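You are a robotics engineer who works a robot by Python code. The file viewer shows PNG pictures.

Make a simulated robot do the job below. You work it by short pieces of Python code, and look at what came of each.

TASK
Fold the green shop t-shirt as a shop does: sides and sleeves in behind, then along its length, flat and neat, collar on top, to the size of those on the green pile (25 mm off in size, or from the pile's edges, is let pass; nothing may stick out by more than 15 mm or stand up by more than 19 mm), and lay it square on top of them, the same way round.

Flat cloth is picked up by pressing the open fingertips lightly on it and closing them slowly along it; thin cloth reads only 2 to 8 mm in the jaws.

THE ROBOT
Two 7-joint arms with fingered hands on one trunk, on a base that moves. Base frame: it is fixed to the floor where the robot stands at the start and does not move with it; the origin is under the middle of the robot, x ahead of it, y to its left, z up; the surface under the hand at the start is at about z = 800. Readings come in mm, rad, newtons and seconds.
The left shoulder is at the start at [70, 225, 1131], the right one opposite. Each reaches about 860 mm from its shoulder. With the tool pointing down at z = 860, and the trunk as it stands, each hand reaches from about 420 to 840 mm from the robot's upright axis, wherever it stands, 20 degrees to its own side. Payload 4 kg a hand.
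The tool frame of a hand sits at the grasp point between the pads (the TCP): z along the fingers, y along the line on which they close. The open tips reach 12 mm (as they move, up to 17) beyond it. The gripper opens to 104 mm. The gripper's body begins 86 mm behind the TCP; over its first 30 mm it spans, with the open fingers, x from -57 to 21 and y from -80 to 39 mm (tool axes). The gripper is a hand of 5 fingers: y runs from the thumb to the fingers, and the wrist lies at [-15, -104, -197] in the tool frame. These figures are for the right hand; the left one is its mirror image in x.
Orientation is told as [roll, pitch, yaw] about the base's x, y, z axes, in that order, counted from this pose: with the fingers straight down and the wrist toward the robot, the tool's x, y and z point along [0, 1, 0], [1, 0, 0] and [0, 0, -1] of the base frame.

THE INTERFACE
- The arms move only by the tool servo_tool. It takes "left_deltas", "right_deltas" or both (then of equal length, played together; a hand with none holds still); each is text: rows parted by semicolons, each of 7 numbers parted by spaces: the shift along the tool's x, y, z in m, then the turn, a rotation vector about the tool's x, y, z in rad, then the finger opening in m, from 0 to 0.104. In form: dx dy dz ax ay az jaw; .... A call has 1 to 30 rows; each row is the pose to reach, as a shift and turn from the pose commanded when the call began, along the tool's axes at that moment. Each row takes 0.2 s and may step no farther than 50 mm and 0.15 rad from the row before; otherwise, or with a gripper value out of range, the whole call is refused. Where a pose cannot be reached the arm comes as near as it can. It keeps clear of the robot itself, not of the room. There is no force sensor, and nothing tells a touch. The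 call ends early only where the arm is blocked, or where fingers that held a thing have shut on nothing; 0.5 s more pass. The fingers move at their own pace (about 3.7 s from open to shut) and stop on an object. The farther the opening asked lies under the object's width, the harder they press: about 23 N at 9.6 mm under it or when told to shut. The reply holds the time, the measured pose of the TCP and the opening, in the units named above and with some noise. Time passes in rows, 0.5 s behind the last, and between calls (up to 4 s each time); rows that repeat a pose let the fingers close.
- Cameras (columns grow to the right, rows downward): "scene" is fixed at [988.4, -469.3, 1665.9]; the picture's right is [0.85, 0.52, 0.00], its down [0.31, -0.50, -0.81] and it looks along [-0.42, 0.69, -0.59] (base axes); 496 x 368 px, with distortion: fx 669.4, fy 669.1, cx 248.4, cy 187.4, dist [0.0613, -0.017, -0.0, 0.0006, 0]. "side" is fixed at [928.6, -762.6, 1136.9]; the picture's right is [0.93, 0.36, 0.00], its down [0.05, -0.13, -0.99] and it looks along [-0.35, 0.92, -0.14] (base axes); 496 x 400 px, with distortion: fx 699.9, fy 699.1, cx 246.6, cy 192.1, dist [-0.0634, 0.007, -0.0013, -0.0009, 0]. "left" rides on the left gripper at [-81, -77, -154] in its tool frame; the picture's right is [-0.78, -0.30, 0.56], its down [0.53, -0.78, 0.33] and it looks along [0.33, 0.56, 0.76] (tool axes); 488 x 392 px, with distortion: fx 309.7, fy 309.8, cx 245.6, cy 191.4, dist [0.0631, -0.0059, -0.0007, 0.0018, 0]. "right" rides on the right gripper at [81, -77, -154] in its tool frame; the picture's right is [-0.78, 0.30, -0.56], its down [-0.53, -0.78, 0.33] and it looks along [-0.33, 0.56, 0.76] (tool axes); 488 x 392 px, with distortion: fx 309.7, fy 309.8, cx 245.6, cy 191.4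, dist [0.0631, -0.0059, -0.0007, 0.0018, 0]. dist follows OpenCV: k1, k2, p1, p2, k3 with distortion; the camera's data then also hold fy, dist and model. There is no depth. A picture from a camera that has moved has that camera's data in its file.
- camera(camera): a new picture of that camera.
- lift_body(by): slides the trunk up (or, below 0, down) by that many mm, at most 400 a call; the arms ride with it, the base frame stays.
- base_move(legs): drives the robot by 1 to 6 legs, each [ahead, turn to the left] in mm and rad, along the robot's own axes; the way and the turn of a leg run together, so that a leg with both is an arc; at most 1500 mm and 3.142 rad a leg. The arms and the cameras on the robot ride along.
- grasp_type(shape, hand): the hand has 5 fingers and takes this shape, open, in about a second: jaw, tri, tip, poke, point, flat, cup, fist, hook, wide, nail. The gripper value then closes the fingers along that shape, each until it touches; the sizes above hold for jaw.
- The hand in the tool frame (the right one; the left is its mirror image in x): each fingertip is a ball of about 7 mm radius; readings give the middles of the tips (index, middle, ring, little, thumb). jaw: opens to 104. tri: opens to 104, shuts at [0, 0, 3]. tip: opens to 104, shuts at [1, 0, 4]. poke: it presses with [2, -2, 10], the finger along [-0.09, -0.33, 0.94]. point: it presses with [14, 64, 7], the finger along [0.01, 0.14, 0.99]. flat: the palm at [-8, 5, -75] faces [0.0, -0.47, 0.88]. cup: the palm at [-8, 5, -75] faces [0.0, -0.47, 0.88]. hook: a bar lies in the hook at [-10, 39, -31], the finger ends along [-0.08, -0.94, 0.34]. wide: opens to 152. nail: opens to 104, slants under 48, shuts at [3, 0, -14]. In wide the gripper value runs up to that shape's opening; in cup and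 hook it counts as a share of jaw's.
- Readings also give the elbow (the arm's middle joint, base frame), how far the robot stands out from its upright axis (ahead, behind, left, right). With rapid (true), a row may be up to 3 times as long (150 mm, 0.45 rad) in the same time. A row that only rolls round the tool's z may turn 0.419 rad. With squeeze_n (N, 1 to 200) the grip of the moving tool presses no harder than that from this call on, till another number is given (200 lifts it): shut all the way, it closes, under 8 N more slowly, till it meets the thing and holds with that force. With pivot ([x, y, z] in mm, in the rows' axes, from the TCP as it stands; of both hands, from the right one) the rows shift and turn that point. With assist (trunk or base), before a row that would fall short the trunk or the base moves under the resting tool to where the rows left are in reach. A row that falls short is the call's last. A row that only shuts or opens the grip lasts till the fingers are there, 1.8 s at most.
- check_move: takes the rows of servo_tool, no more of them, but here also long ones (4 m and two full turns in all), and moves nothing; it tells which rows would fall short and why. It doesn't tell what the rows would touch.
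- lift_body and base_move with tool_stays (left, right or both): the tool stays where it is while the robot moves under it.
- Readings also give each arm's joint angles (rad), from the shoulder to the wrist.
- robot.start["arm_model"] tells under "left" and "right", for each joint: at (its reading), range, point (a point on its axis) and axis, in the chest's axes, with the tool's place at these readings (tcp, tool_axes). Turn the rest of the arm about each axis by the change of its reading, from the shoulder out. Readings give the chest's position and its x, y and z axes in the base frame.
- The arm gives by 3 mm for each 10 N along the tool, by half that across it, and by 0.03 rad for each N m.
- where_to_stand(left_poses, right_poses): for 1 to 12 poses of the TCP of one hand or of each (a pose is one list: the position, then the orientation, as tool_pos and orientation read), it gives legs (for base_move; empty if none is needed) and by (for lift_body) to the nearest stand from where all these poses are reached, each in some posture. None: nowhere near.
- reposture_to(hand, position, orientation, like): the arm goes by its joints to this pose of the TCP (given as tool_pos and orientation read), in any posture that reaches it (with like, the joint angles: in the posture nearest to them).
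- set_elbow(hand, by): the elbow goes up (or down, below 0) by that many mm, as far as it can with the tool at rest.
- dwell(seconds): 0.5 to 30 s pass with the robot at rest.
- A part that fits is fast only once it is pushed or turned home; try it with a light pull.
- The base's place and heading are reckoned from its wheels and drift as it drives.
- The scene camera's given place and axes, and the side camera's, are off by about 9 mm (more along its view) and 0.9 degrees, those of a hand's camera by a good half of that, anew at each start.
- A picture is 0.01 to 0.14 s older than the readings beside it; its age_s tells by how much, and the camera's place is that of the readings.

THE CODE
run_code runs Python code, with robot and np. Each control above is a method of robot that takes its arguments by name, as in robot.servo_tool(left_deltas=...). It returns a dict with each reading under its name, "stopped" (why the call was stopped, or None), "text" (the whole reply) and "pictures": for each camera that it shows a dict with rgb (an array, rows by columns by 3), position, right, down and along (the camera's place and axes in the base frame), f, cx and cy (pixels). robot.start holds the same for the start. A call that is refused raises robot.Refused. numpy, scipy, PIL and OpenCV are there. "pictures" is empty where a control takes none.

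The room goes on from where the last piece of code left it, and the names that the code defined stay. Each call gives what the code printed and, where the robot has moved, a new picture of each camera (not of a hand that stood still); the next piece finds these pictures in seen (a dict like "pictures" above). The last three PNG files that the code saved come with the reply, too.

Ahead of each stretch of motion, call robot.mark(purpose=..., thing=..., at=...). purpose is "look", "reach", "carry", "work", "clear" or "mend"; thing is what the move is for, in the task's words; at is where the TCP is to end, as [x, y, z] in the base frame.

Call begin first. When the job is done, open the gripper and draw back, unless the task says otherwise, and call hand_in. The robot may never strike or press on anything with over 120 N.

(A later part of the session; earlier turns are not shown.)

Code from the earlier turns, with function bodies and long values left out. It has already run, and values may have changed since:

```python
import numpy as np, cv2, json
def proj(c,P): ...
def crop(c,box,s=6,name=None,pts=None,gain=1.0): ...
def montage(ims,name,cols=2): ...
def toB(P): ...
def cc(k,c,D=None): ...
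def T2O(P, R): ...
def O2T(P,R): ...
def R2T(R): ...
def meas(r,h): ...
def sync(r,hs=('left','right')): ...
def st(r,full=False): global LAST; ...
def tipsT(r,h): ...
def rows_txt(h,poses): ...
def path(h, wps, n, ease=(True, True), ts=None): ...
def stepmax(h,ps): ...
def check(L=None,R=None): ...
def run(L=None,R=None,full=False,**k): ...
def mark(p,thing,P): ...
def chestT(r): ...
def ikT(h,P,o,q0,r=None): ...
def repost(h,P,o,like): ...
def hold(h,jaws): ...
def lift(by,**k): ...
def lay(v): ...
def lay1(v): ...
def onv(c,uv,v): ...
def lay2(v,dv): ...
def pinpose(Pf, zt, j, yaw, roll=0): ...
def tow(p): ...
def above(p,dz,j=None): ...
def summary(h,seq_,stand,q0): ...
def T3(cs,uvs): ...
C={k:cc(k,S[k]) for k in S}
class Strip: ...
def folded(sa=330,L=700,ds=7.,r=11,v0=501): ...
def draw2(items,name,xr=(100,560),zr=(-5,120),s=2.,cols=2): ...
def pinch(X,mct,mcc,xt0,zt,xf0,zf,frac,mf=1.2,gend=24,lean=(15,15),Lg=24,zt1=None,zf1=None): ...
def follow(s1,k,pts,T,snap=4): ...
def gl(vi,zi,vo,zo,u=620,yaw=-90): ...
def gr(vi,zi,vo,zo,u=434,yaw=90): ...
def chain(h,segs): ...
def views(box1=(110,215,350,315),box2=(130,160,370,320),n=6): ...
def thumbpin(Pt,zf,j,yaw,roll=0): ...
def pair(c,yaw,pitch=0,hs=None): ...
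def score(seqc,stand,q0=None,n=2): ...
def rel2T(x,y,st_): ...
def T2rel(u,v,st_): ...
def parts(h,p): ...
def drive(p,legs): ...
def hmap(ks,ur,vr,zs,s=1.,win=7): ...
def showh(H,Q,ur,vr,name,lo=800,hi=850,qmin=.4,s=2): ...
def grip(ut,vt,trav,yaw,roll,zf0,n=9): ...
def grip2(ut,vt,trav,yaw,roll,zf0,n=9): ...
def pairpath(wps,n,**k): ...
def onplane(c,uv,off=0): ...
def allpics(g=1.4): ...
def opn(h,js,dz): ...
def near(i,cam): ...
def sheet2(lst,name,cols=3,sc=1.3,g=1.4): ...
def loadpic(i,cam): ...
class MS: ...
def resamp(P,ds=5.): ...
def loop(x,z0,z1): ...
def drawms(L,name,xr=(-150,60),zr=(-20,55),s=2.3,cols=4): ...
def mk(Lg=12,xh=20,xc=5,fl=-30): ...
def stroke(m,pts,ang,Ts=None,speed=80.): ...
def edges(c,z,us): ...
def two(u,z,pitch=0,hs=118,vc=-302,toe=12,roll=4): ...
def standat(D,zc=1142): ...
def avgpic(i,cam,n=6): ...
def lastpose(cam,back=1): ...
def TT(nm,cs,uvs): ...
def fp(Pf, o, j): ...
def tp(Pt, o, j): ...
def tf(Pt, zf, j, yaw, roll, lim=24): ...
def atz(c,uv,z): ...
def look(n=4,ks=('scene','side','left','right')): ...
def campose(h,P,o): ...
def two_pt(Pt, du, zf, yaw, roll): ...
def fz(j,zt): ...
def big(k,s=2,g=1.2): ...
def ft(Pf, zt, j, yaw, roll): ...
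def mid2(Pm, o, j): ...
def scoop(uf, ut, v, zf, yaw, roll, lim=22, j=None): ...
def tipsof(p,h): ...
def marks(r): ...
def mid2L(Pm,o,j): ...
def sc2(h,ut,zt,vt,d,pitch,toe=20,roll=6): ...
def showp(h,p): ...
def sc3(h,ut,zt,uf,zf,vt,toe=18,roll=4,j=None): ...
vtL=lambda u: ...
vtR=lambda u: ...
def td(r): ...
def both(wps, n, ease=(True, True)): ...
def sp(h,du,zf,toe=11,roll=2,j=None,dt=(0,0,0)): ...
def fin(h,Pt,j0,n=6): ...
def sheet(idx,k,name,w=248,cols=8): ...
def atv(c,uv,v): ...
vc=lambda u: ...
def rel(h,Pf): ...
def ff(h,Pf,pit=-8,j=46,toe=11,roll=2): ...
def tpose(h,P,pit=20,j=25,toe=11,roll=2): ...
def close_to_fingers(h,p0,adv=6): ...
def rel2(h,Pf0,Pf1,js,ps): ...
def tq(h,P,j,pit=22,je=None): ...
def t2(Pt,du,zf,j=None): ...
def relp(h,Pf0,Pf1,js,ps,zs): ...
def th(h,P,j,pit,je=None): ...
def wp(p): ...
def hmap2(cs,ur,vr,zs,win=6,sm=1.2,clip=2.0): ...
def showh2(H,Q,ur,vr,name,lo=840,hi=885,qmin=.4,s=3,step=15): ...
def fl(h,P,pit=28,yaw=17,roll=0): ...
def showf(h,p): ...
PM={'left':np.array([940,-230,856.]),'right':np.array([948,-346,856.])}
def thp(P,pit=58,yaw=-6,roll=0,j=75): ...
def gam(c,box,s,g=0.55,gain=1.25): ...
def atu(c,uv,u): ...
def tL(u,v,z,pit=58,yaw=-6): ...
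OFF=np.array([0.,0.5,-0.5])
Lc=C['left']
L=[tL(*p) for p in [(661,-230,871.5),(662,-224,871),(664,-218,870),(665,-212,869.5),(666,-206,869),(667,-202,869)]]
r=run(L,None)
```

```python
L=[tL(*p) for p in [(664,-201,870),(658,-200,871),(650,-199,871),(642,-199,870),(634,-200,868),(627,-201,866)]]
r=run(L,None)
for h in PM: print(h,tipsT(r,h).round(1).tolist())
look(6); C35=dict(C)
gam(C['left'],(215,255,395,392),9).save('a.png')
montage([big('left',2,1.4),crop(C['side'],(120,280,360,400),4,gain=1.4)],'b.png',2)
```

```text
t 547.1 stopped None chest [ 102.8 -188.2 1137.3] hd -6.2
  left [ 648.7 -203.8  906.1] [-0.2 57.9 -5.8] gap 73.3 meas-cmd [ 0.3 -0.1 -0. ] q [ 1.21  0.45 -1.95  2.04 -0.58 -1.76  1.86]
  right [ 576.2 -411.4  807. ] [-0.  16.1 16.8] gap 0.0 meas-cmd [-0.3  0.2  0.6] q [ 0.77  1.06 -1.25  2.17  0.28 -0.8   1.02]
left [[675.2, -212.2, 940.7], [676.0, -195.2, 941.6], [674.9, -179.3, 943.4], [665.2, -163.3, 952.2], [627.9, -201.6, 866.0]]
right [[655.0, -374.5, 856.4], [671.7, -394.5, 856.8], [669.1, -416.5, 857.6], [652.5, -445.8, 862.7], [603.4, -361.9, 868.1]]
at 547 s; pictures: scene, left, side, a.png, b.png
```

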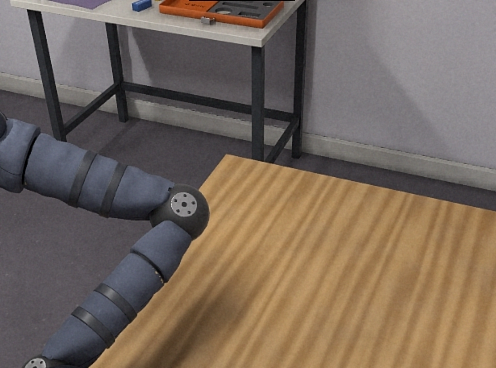

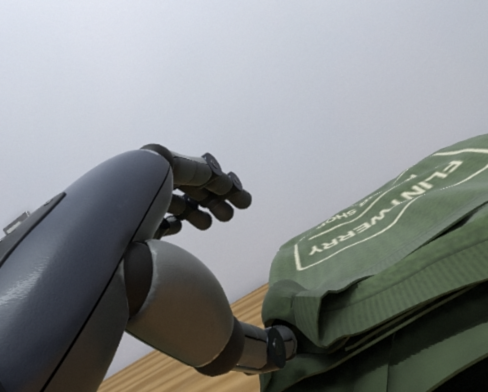

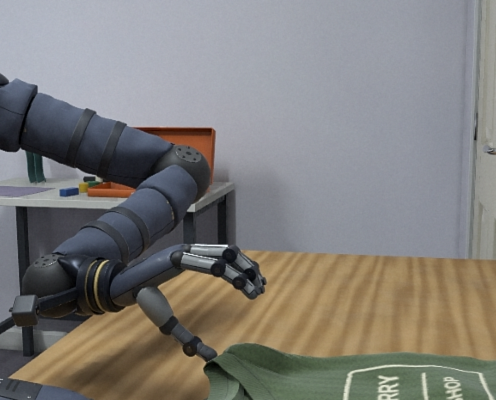

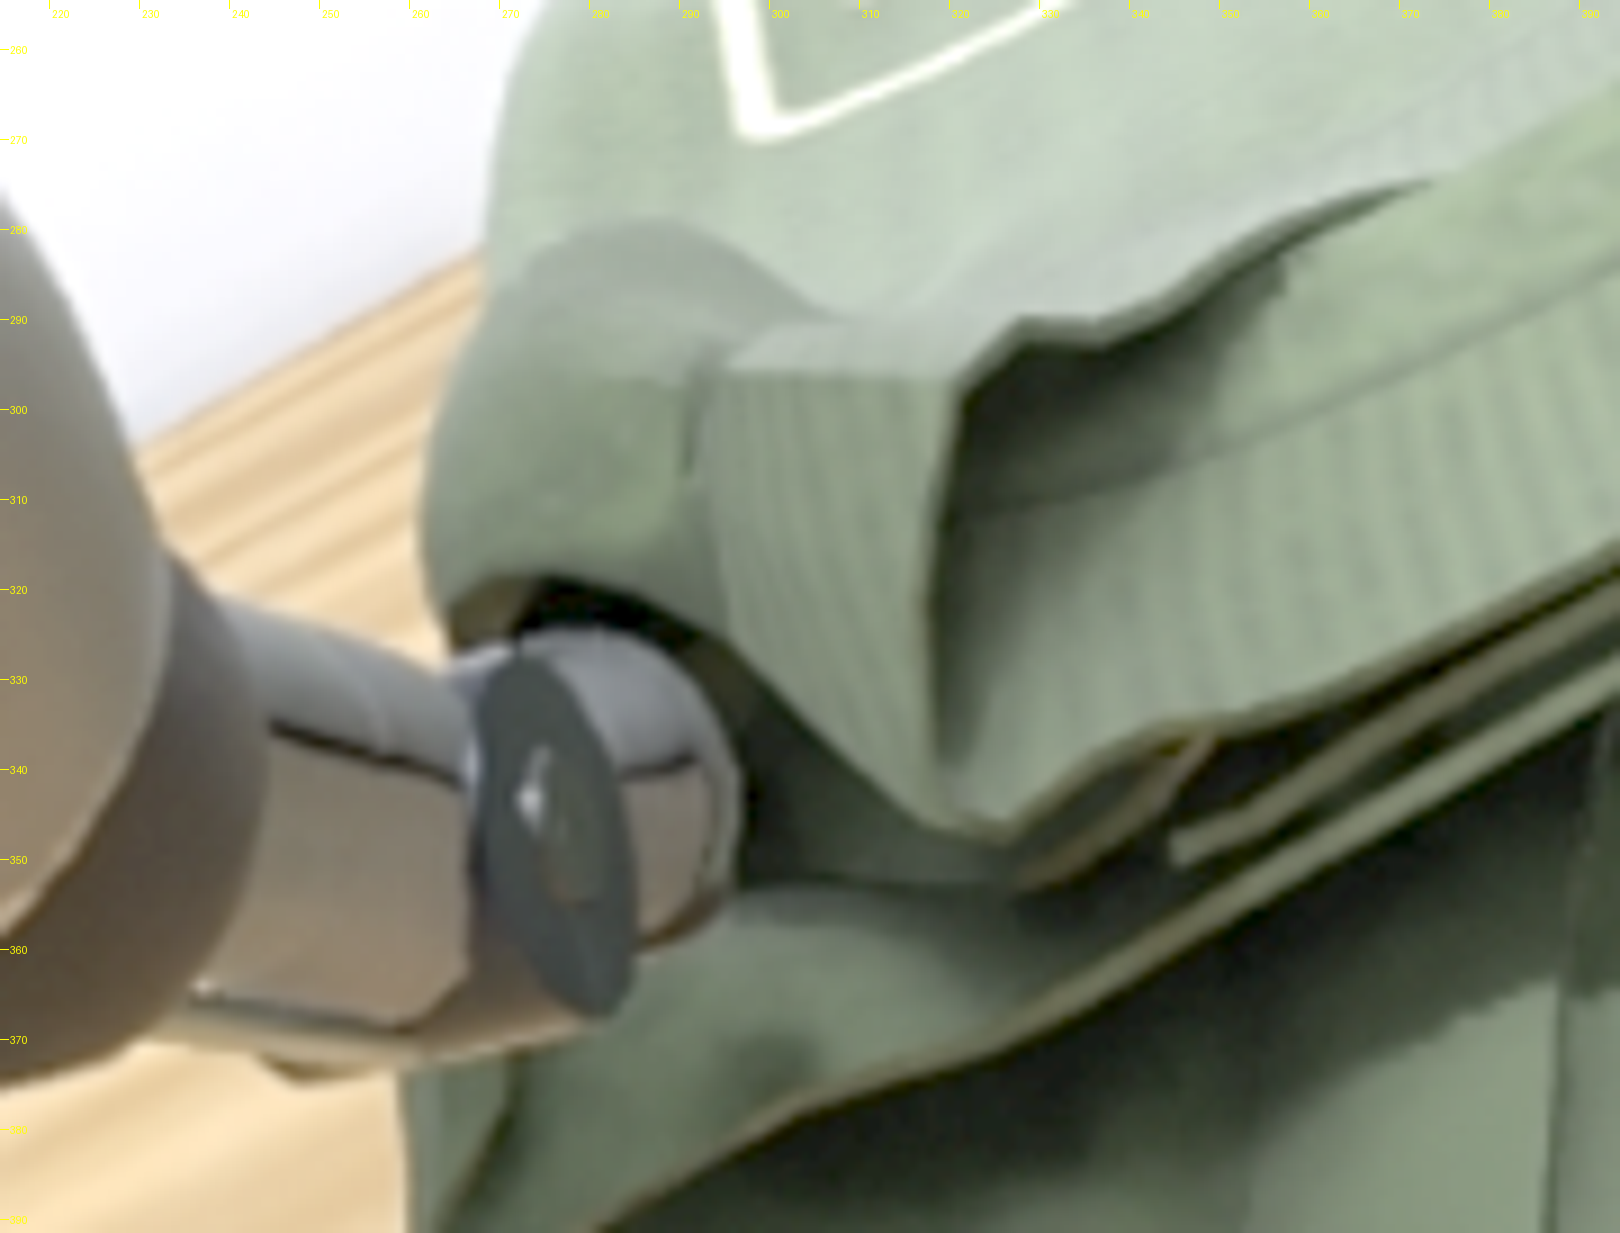

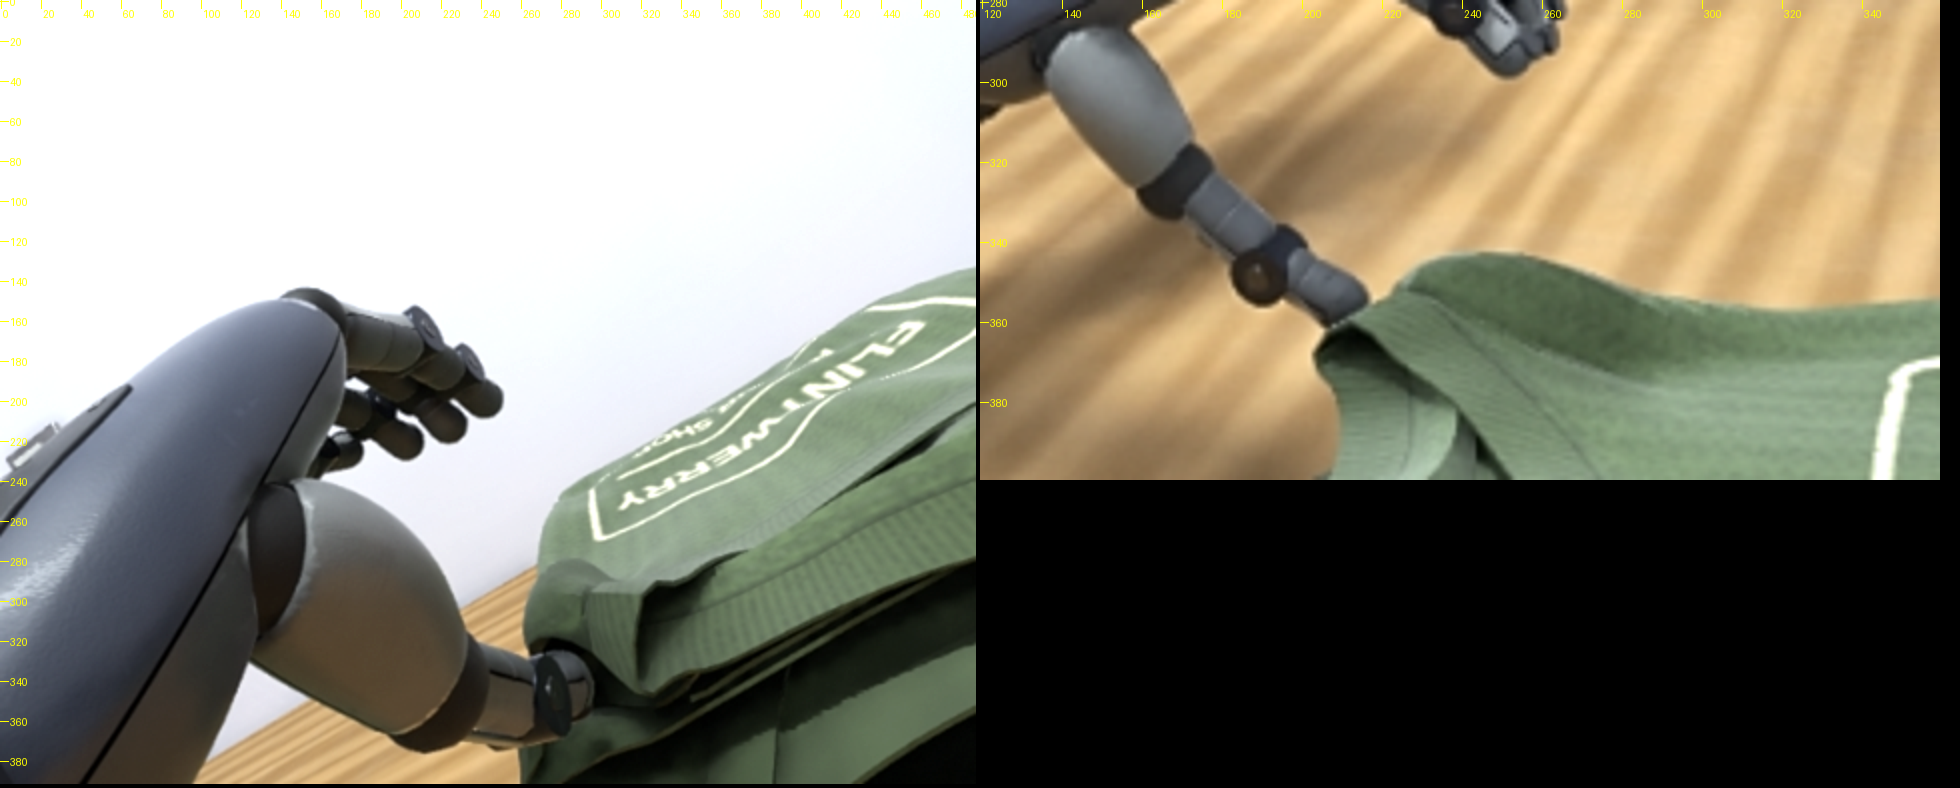

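```python
Lc=C['left']; S=C['side']
for nm,uv,us in [('outer wall',(261,310),(655,665,675)),('arch L',(264,325),(650,655,660)),('arch top',(275,318),(645,650,655)),('rib seam',(296,326),(635,640,645)),('tip',(318,346),(622,628,634)),('hump top',(287,279),(665,680)),('flap fold',(310,353),(638,645,655)),('hem',(300,378),(632,))]:
    print(nm,[atu(Lc,uv,u).tolist() for u in us])
print('side: thumb',proj(S,toB(np.array([[627.9,-201.6,866.]]))).round(1))
for uv,v in [((203,368),-221),((213,358),-215),((223,352),-203),((230,346),-195),((248,343),-195),((290,355),-185)]: print(uv,atv(S,uv,v))
print(atz(Lc,(299,270),856))
```

```text
outer wall [[655.0, -189.5, 876.4], [665.0, -185.2, 873.5], [675.0, -181.0, 870.7]]
arch L [[650.0, -188.1, 869.3], [655.0, -185.9, 867.7], [660.0, -183.7, 866.0]]
arch top [[645.0, -198.5, 871.5], [650.0, -196.5, 869.8], [655.0, -194.5, 868.2]]
rib seam [[635.0, -210.3, 866.0], [640.0, -208.5, 864.1], [645.0, -206.7, 862.2]]
tip [[622.0, -218.9, 858.0], [628.0, -216.9, 855.3], [634.0, -215.0, 852.5]]
hump top [[665.0, -211.5, 882.4], [680.0, -207.2, 878.8]]
flap fold [[638.0, -207.7, 849.2], [645.0, -205.2, 845.9], [655.0, -201.6, 841.1]]
hem [[632.0, -197.7, 843.2]]
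side: thumb [[215.8 353.9]]
(203, 368) [ 618.9 -221.   856.8]
(213, 358) [ 628.4 -215.   866.5]
(223, 352) [ 636.6 -203.   869.3]
(230, 346) [ 642.2 -195.   873.4]
(248, 343) [ 662.  -195.   878.3]
(290, 355) [ 705.5 -185.   864.2]
[ 784. -193.  856.]
at 547 s; pictures: none, as the robot has not moved
```

```python
def tLj(u,v,z,j,pit=58,je=None,yaw=-6):
    p=thp(np.array([u,v,z])-OFF,pit,yaw,0,j if je is None else je); return (p[0],p[1],float(j))
js=[70,65,60,55,50,45,40,35,30,25,20,15,10,5,0,0]
ps=[(632,-201,864),(638,-200.5,861.5),(644,-200,860.5),(649,-200,860.5),(652,-200,861)]+[(652,-200,861.5)]*11
pit=np.r_[[58]*5,np.linspace(57,52,11)]
L=[tLj(*p,j,q,max(j,1)) for p,j,q in zip(ps,js,pit)]
showp('left',L[-1]); check(L,None)
mark('mend','green t-shirt left shoulder',L[-1][0])
r=run(L,None,squeeze_n=14); print(td(r))
print(tipsT(r,'left').round(1).tolist())
look(6); C36=dict(C)
gam(C['left'],(185,195,365,332),9).save('a.png')
montage([big('left',2,1.4),crop(C['side'],(120,280,360,400),4,gain=1.4)],'b.png',2)
```

```text
left [ 654.7 -200.8  870. ] 0.0 idx [ 661.6 -207.5  873.6] mid [ 663.4 -190.6  873.6] th [ 652.3 -200.5  862.4]
left 16 rows, max step 6.6 mm 0.017 rad
every row is in reach
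left fingertips at the last pose, as now bent (base frame): [[714.0, -91.0, 903.0], [713.0, -74.0, 903.0], [709.0, -58.0, 906.0], [698.0, -44.0, 915.0], [658.0, -89.0, 833.0]]
t 550.7 stopped None chest [ 102.6 -188.4 1137.5] hd -6.2
  left [ 654.6 -200.7  869.7] [ 0.1 51.9 -6.1] gap 11.1 meas-cmd [-0.1  0.1 -0.3] q [ 1.18  0.46 -1.94  1.99 -0.51 -1.69  1.89]
  right [ 576.2 -411.3  807.1] [-0.  16.1 16.8] gap 0.0 meas-cmd [-0.3  0.3  0.7] q [ 0.77  1.06 -1.25  2.16  0.28 -0.8   1.02]
[14.7, 54.4]
[[662.5, -206.3, 875.7], [664.1, -190.5, 877.4], [662.2, -174.5, 876.4], [655.7, -157.0, 884.7], [652.8, -200.4, 866.6]]
at 551 s; pictures: scene, left, side, a.png, b.png
```

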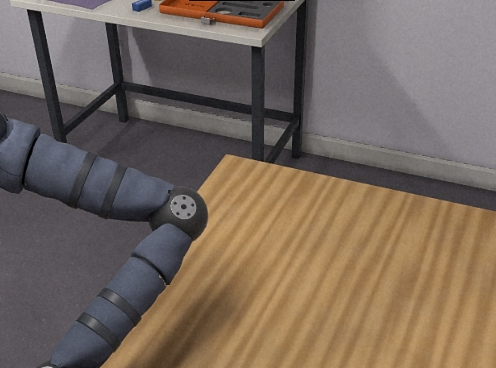

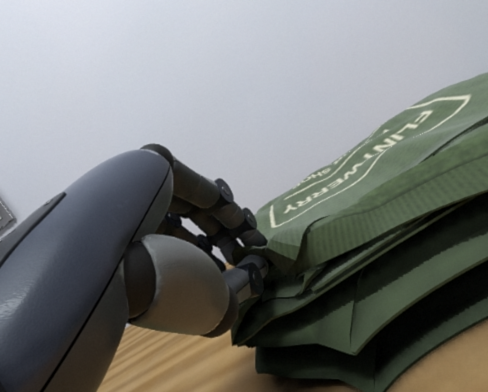

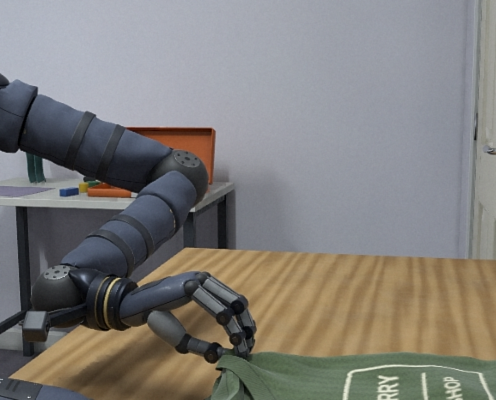

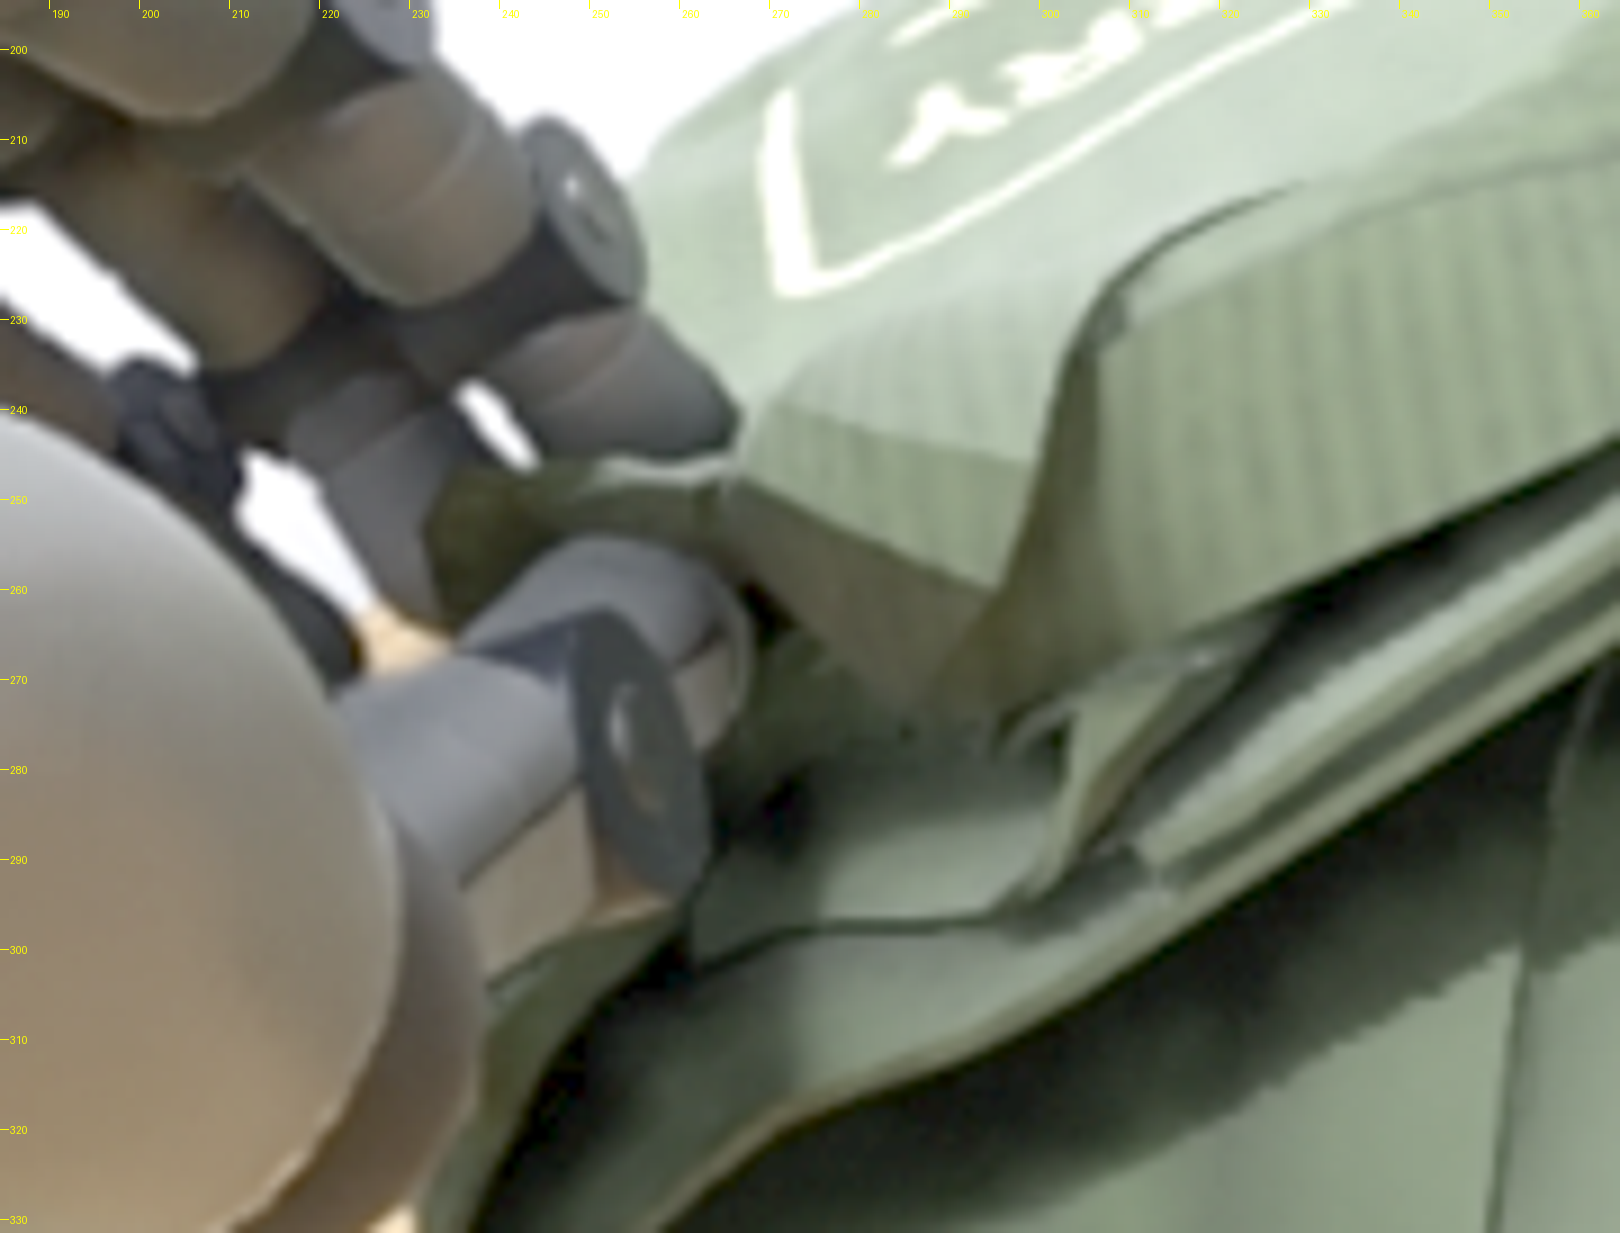

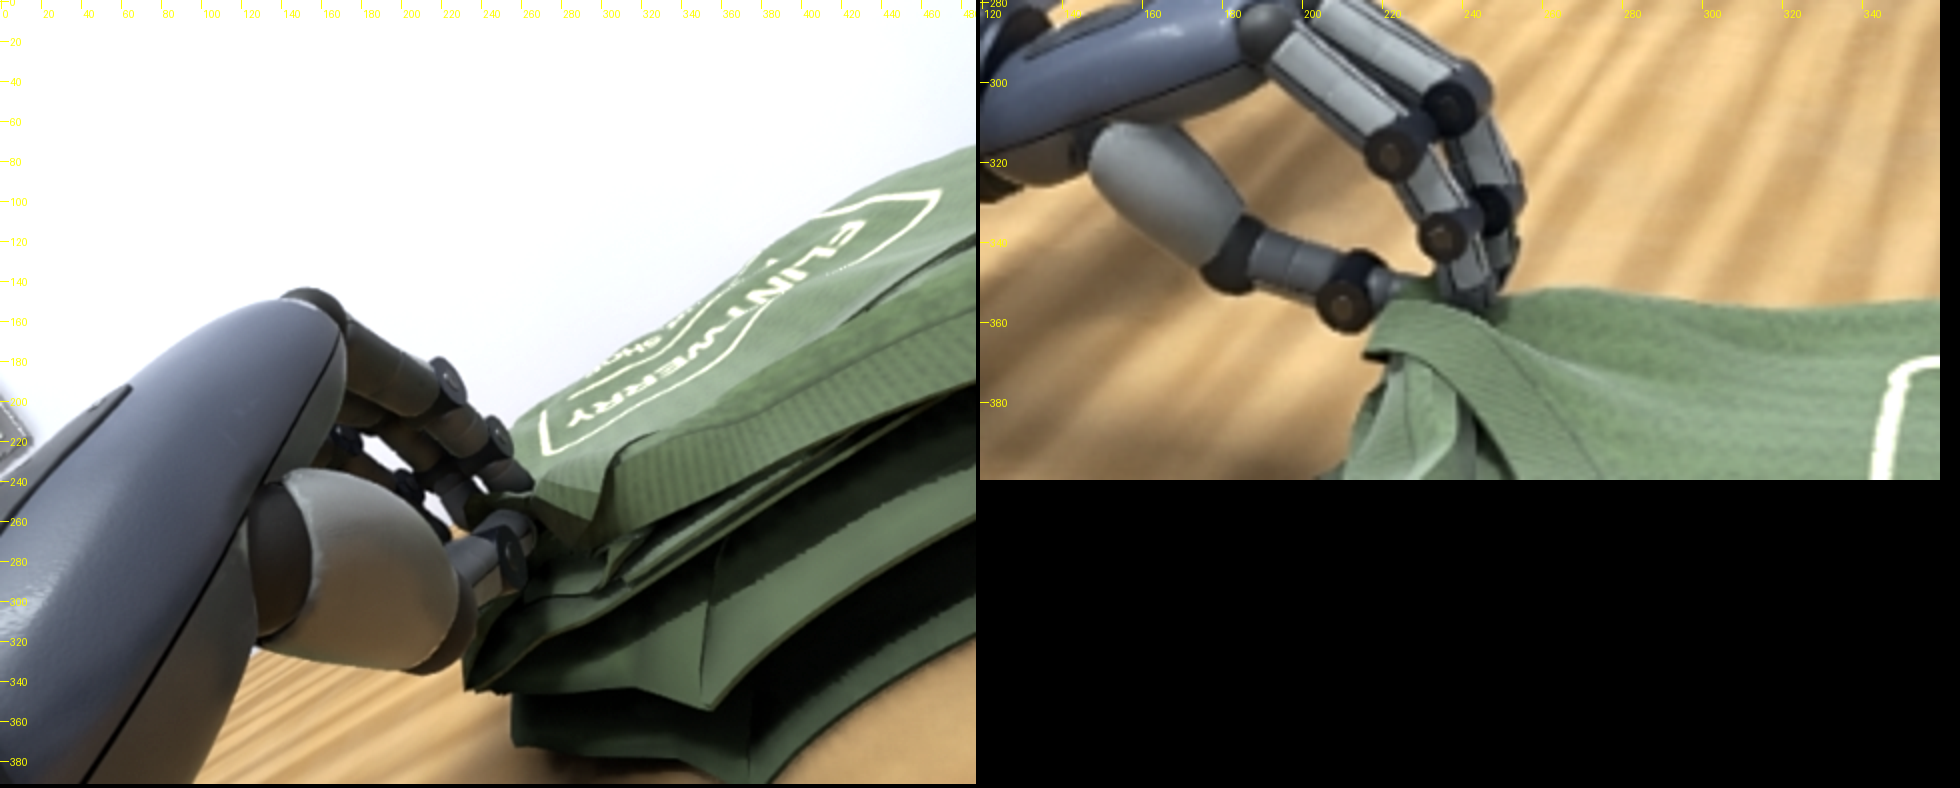

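```python
L=[tLj(*p,0,52,1) for p in [(651,-200,864),(647,-199,866),(642,-198,867),(637,-197,867),(633,-196.5,866),(631,-196.5,864)]]
r=run(L,None); print(td(r))
print(tipsT(r,'left').round(1).tolist())
look(6); C37=dict(C)
gam(C['left'],(185,195,365,352),9).save('a.png')
montage([big('left',2,1.4),crop(C['side'],(140,280,380,400),4,gain=1.4)],'b.png',2)
print(atv(C['side'],(349,370),-198))
```

```text
t 552.3 stopped None chest [ 102.8 -188.3 1138. ] hd -6.2
  left [ 633.4 -197.3  873.1] [ 0.1 52.  -6. ] gap 7.8 meas-cmd [-0.3 -0.   0.6] q [ 1.17  0.46 -1.96  2.05 -0.53 -1.75  1.87]
  right [ 576.2 -411.4  807.1] [-0.  16.1 16.8] gap 0.0 meas-cmd [-0.3  0.2  0.7] q [ 0.76  1.06 -1.25  2.16  0.28 -0.8   1.02]
[15.5, 54.4]
[[641.3, -205.3, 879.0], [641.9, -187.0, 878.8], [640.3, -171.2, 877.5], [632.7, -155.3, 887.5], [631.4, -197.9, 869.7]]
[ 769.3 -198.   856.9]
at 553 s; pictures: scene, left, side, a.png, b.png
```

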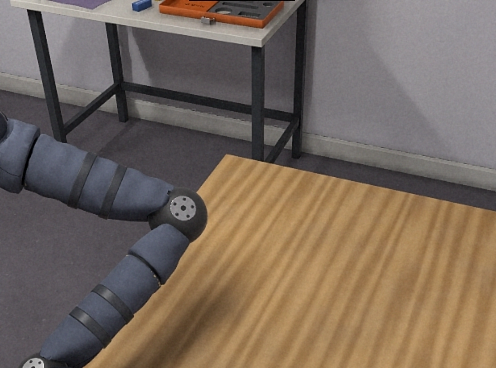

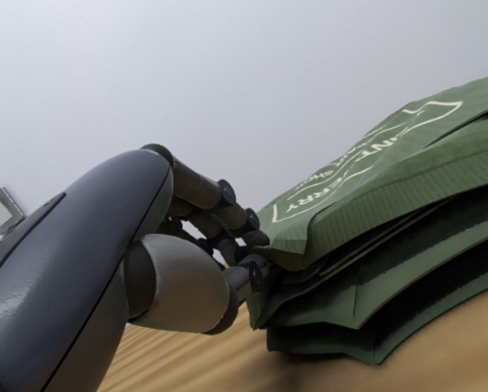

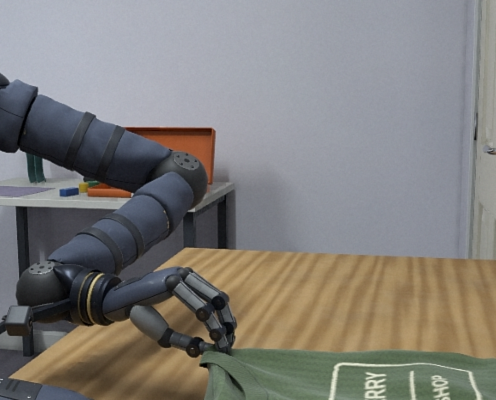

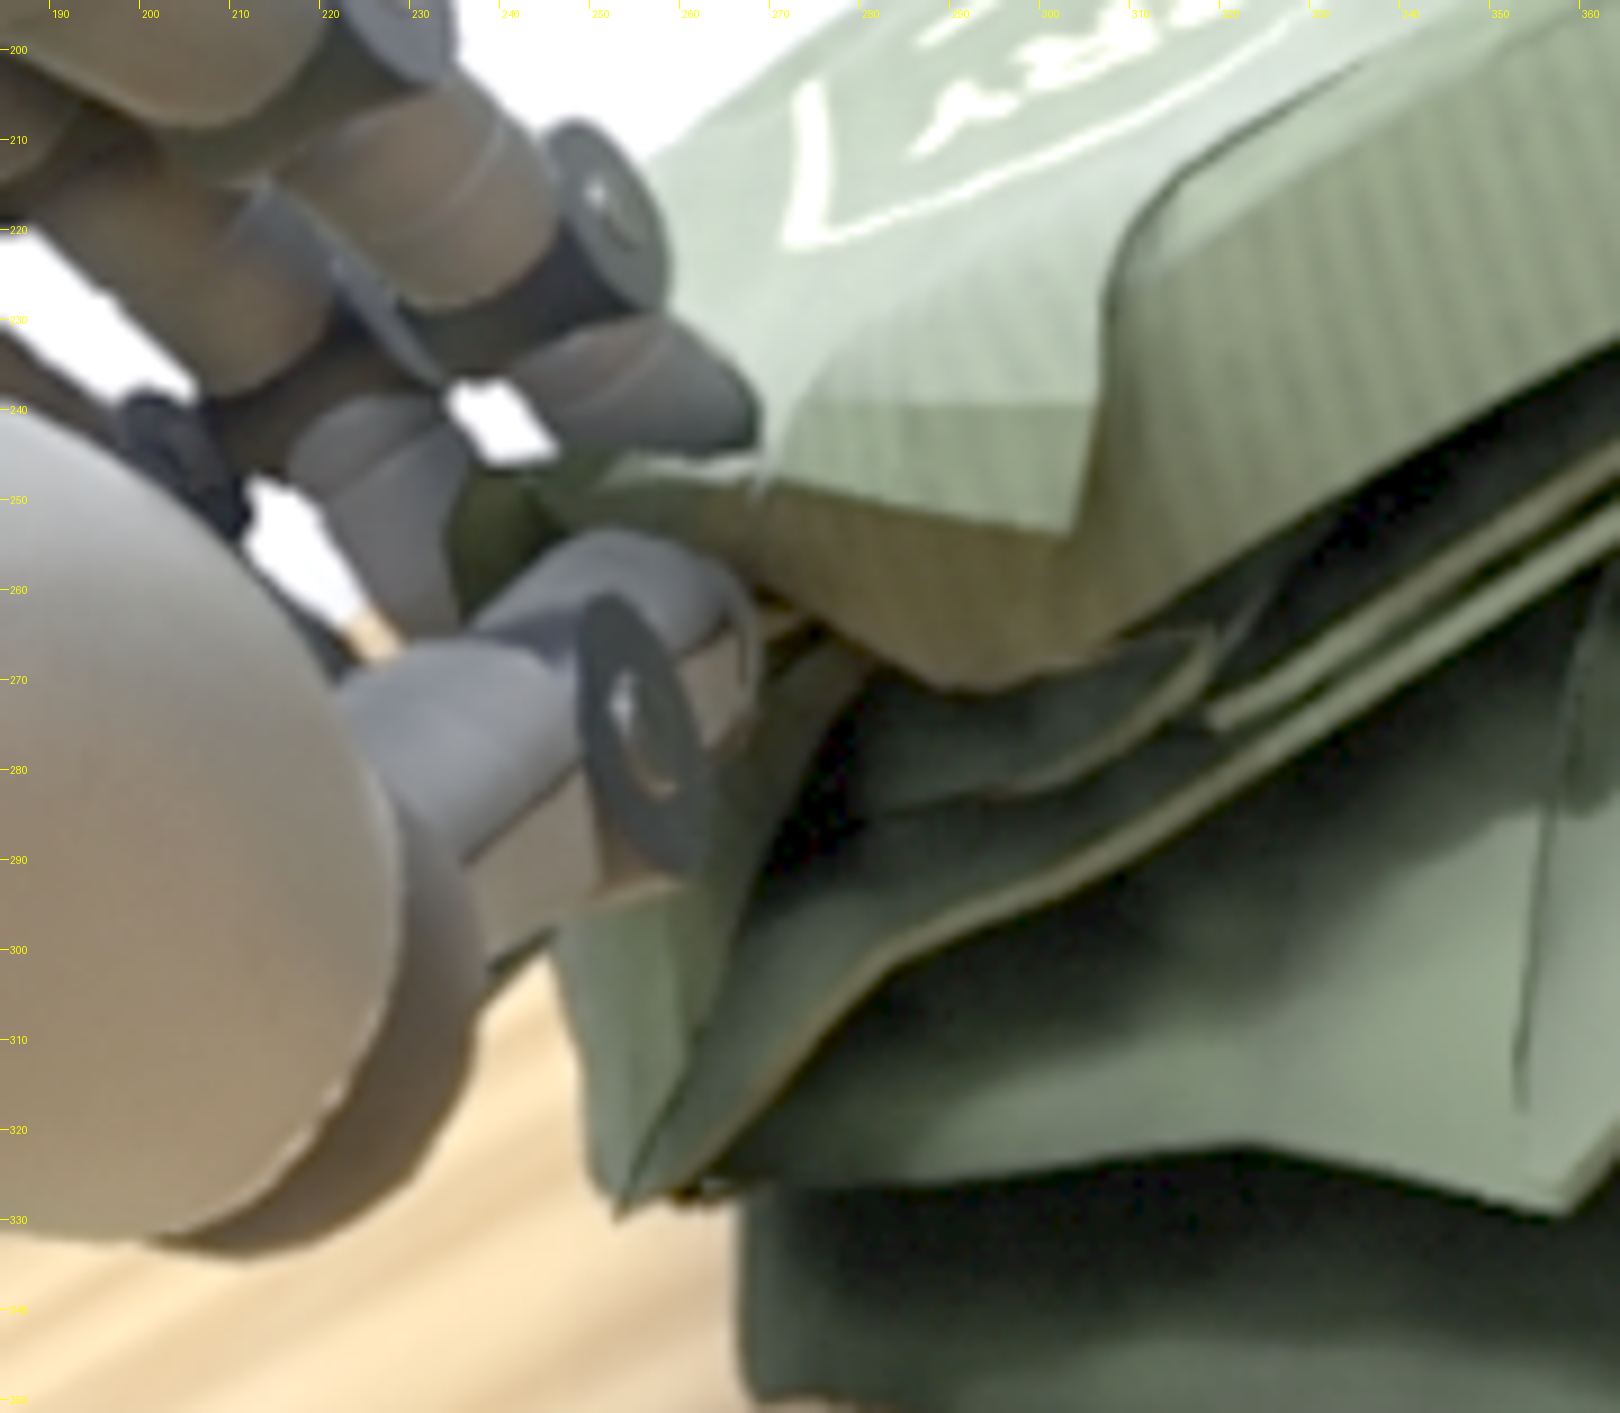

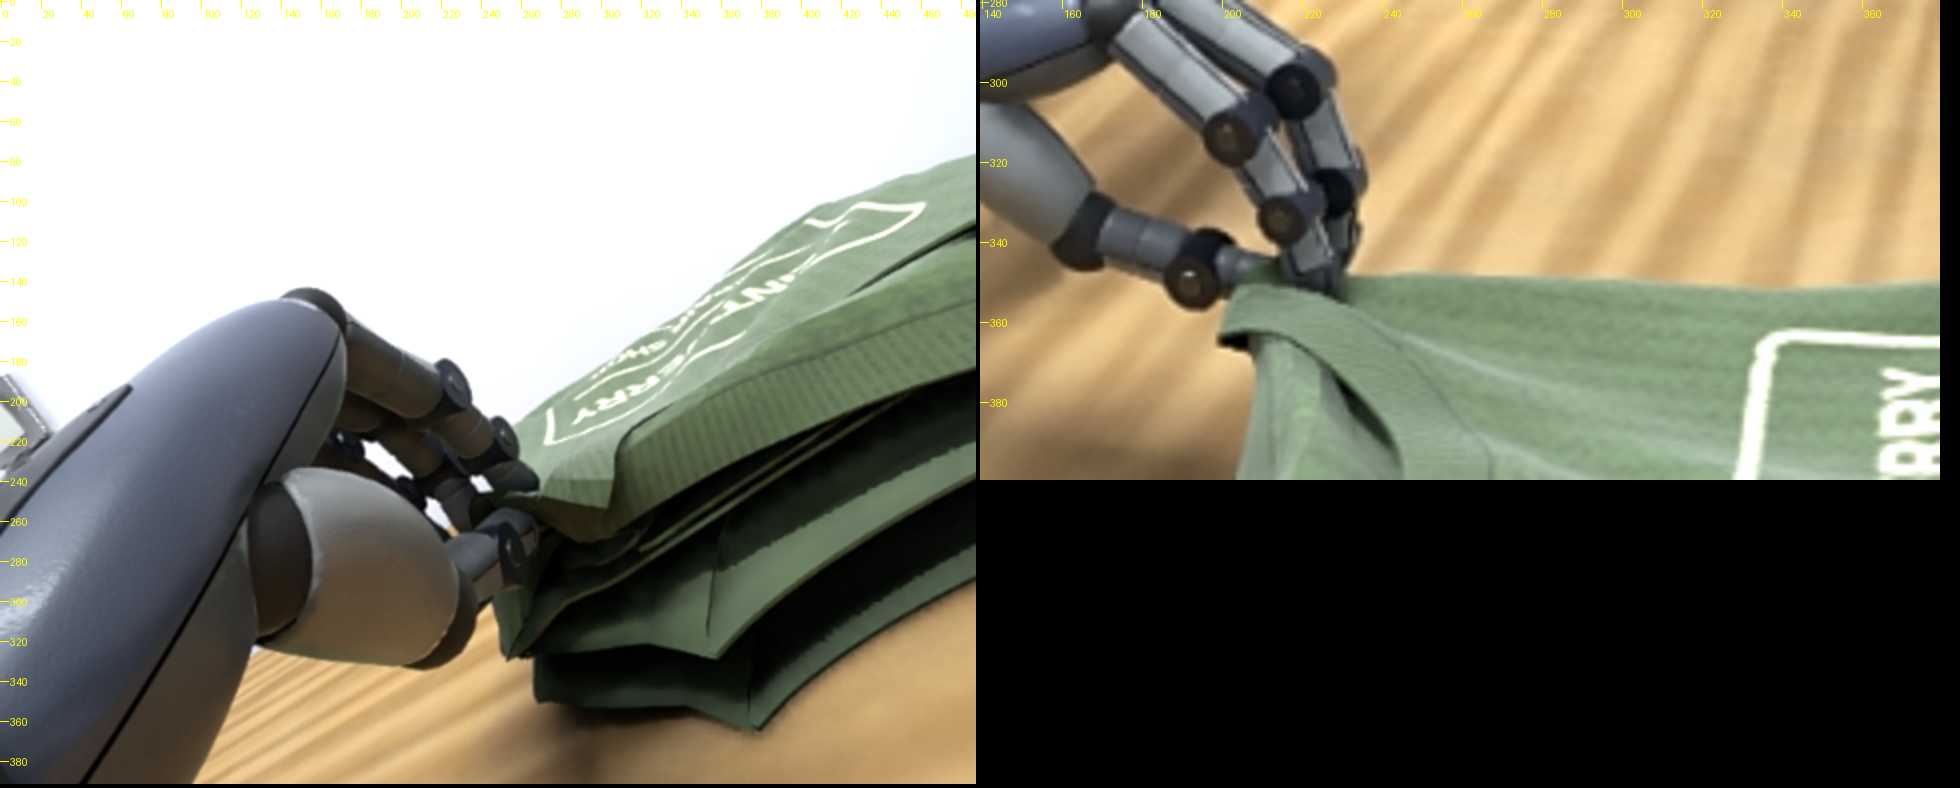

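```python
ps=[(632,-195,863),(634,-193.5,861),(635,-193,859.5)]
L=[tLj(*p,0,52,1) for p in ps]
L+=[tLj(*p,j,52,j) for p,j in [((635,-193,860),8),((635,-193,861),14),((635,-193,862),20),((634,-193,862),26),((630,-193,861),31),((623,-193,860),36),((614,-193,860),40),((602,-193,864),44),((592,-193,876),48)]]
mark('clear','green t-shirt left shoulder',L[-1][0])
r=run(L,None); print(td(r))
print(tipsT(r,'left').round(1).tolist())
look(6); C38=dict(C)
gam(C['left'],(235,245,415,392),9).save('a.png')
montage([big('left',2,1.4),crop(C['side'],(140,280,380,400),4,gain=1.4)],'b.png',2)
```

```text
t 555.4 stopped None chest [ 102.6 -188.4 1137.4] hd -6.2
  left [ 608.8 -195.6  903.2] [ 0.1 51.9 -6. ] gap 46.2 meas-cmd [-0.3 -0.4  0.2] q [ 1.21  0.46 -1.95  2.18 -0.51 -1.85  1.81]
  right [ 576.2 -411.4  807. ] [-0.  16.1 16.8] gap 0.0 meas-cmd [-0.3  0.2  0.6] q [ 0.77  1.06 -1.25  2.16  0.28 -0.8   1.02]
[62.7, 54.4]
[[629.6, -203.9, 924.8], [631.9, -186.7, 924.5], [631.0, -170.3, 927.5], [624.4, -154.9, 936.6], [591.7, -193.7, 875.8]]
at 555 s; pictures: scene, left, side, a.png, b.png
```

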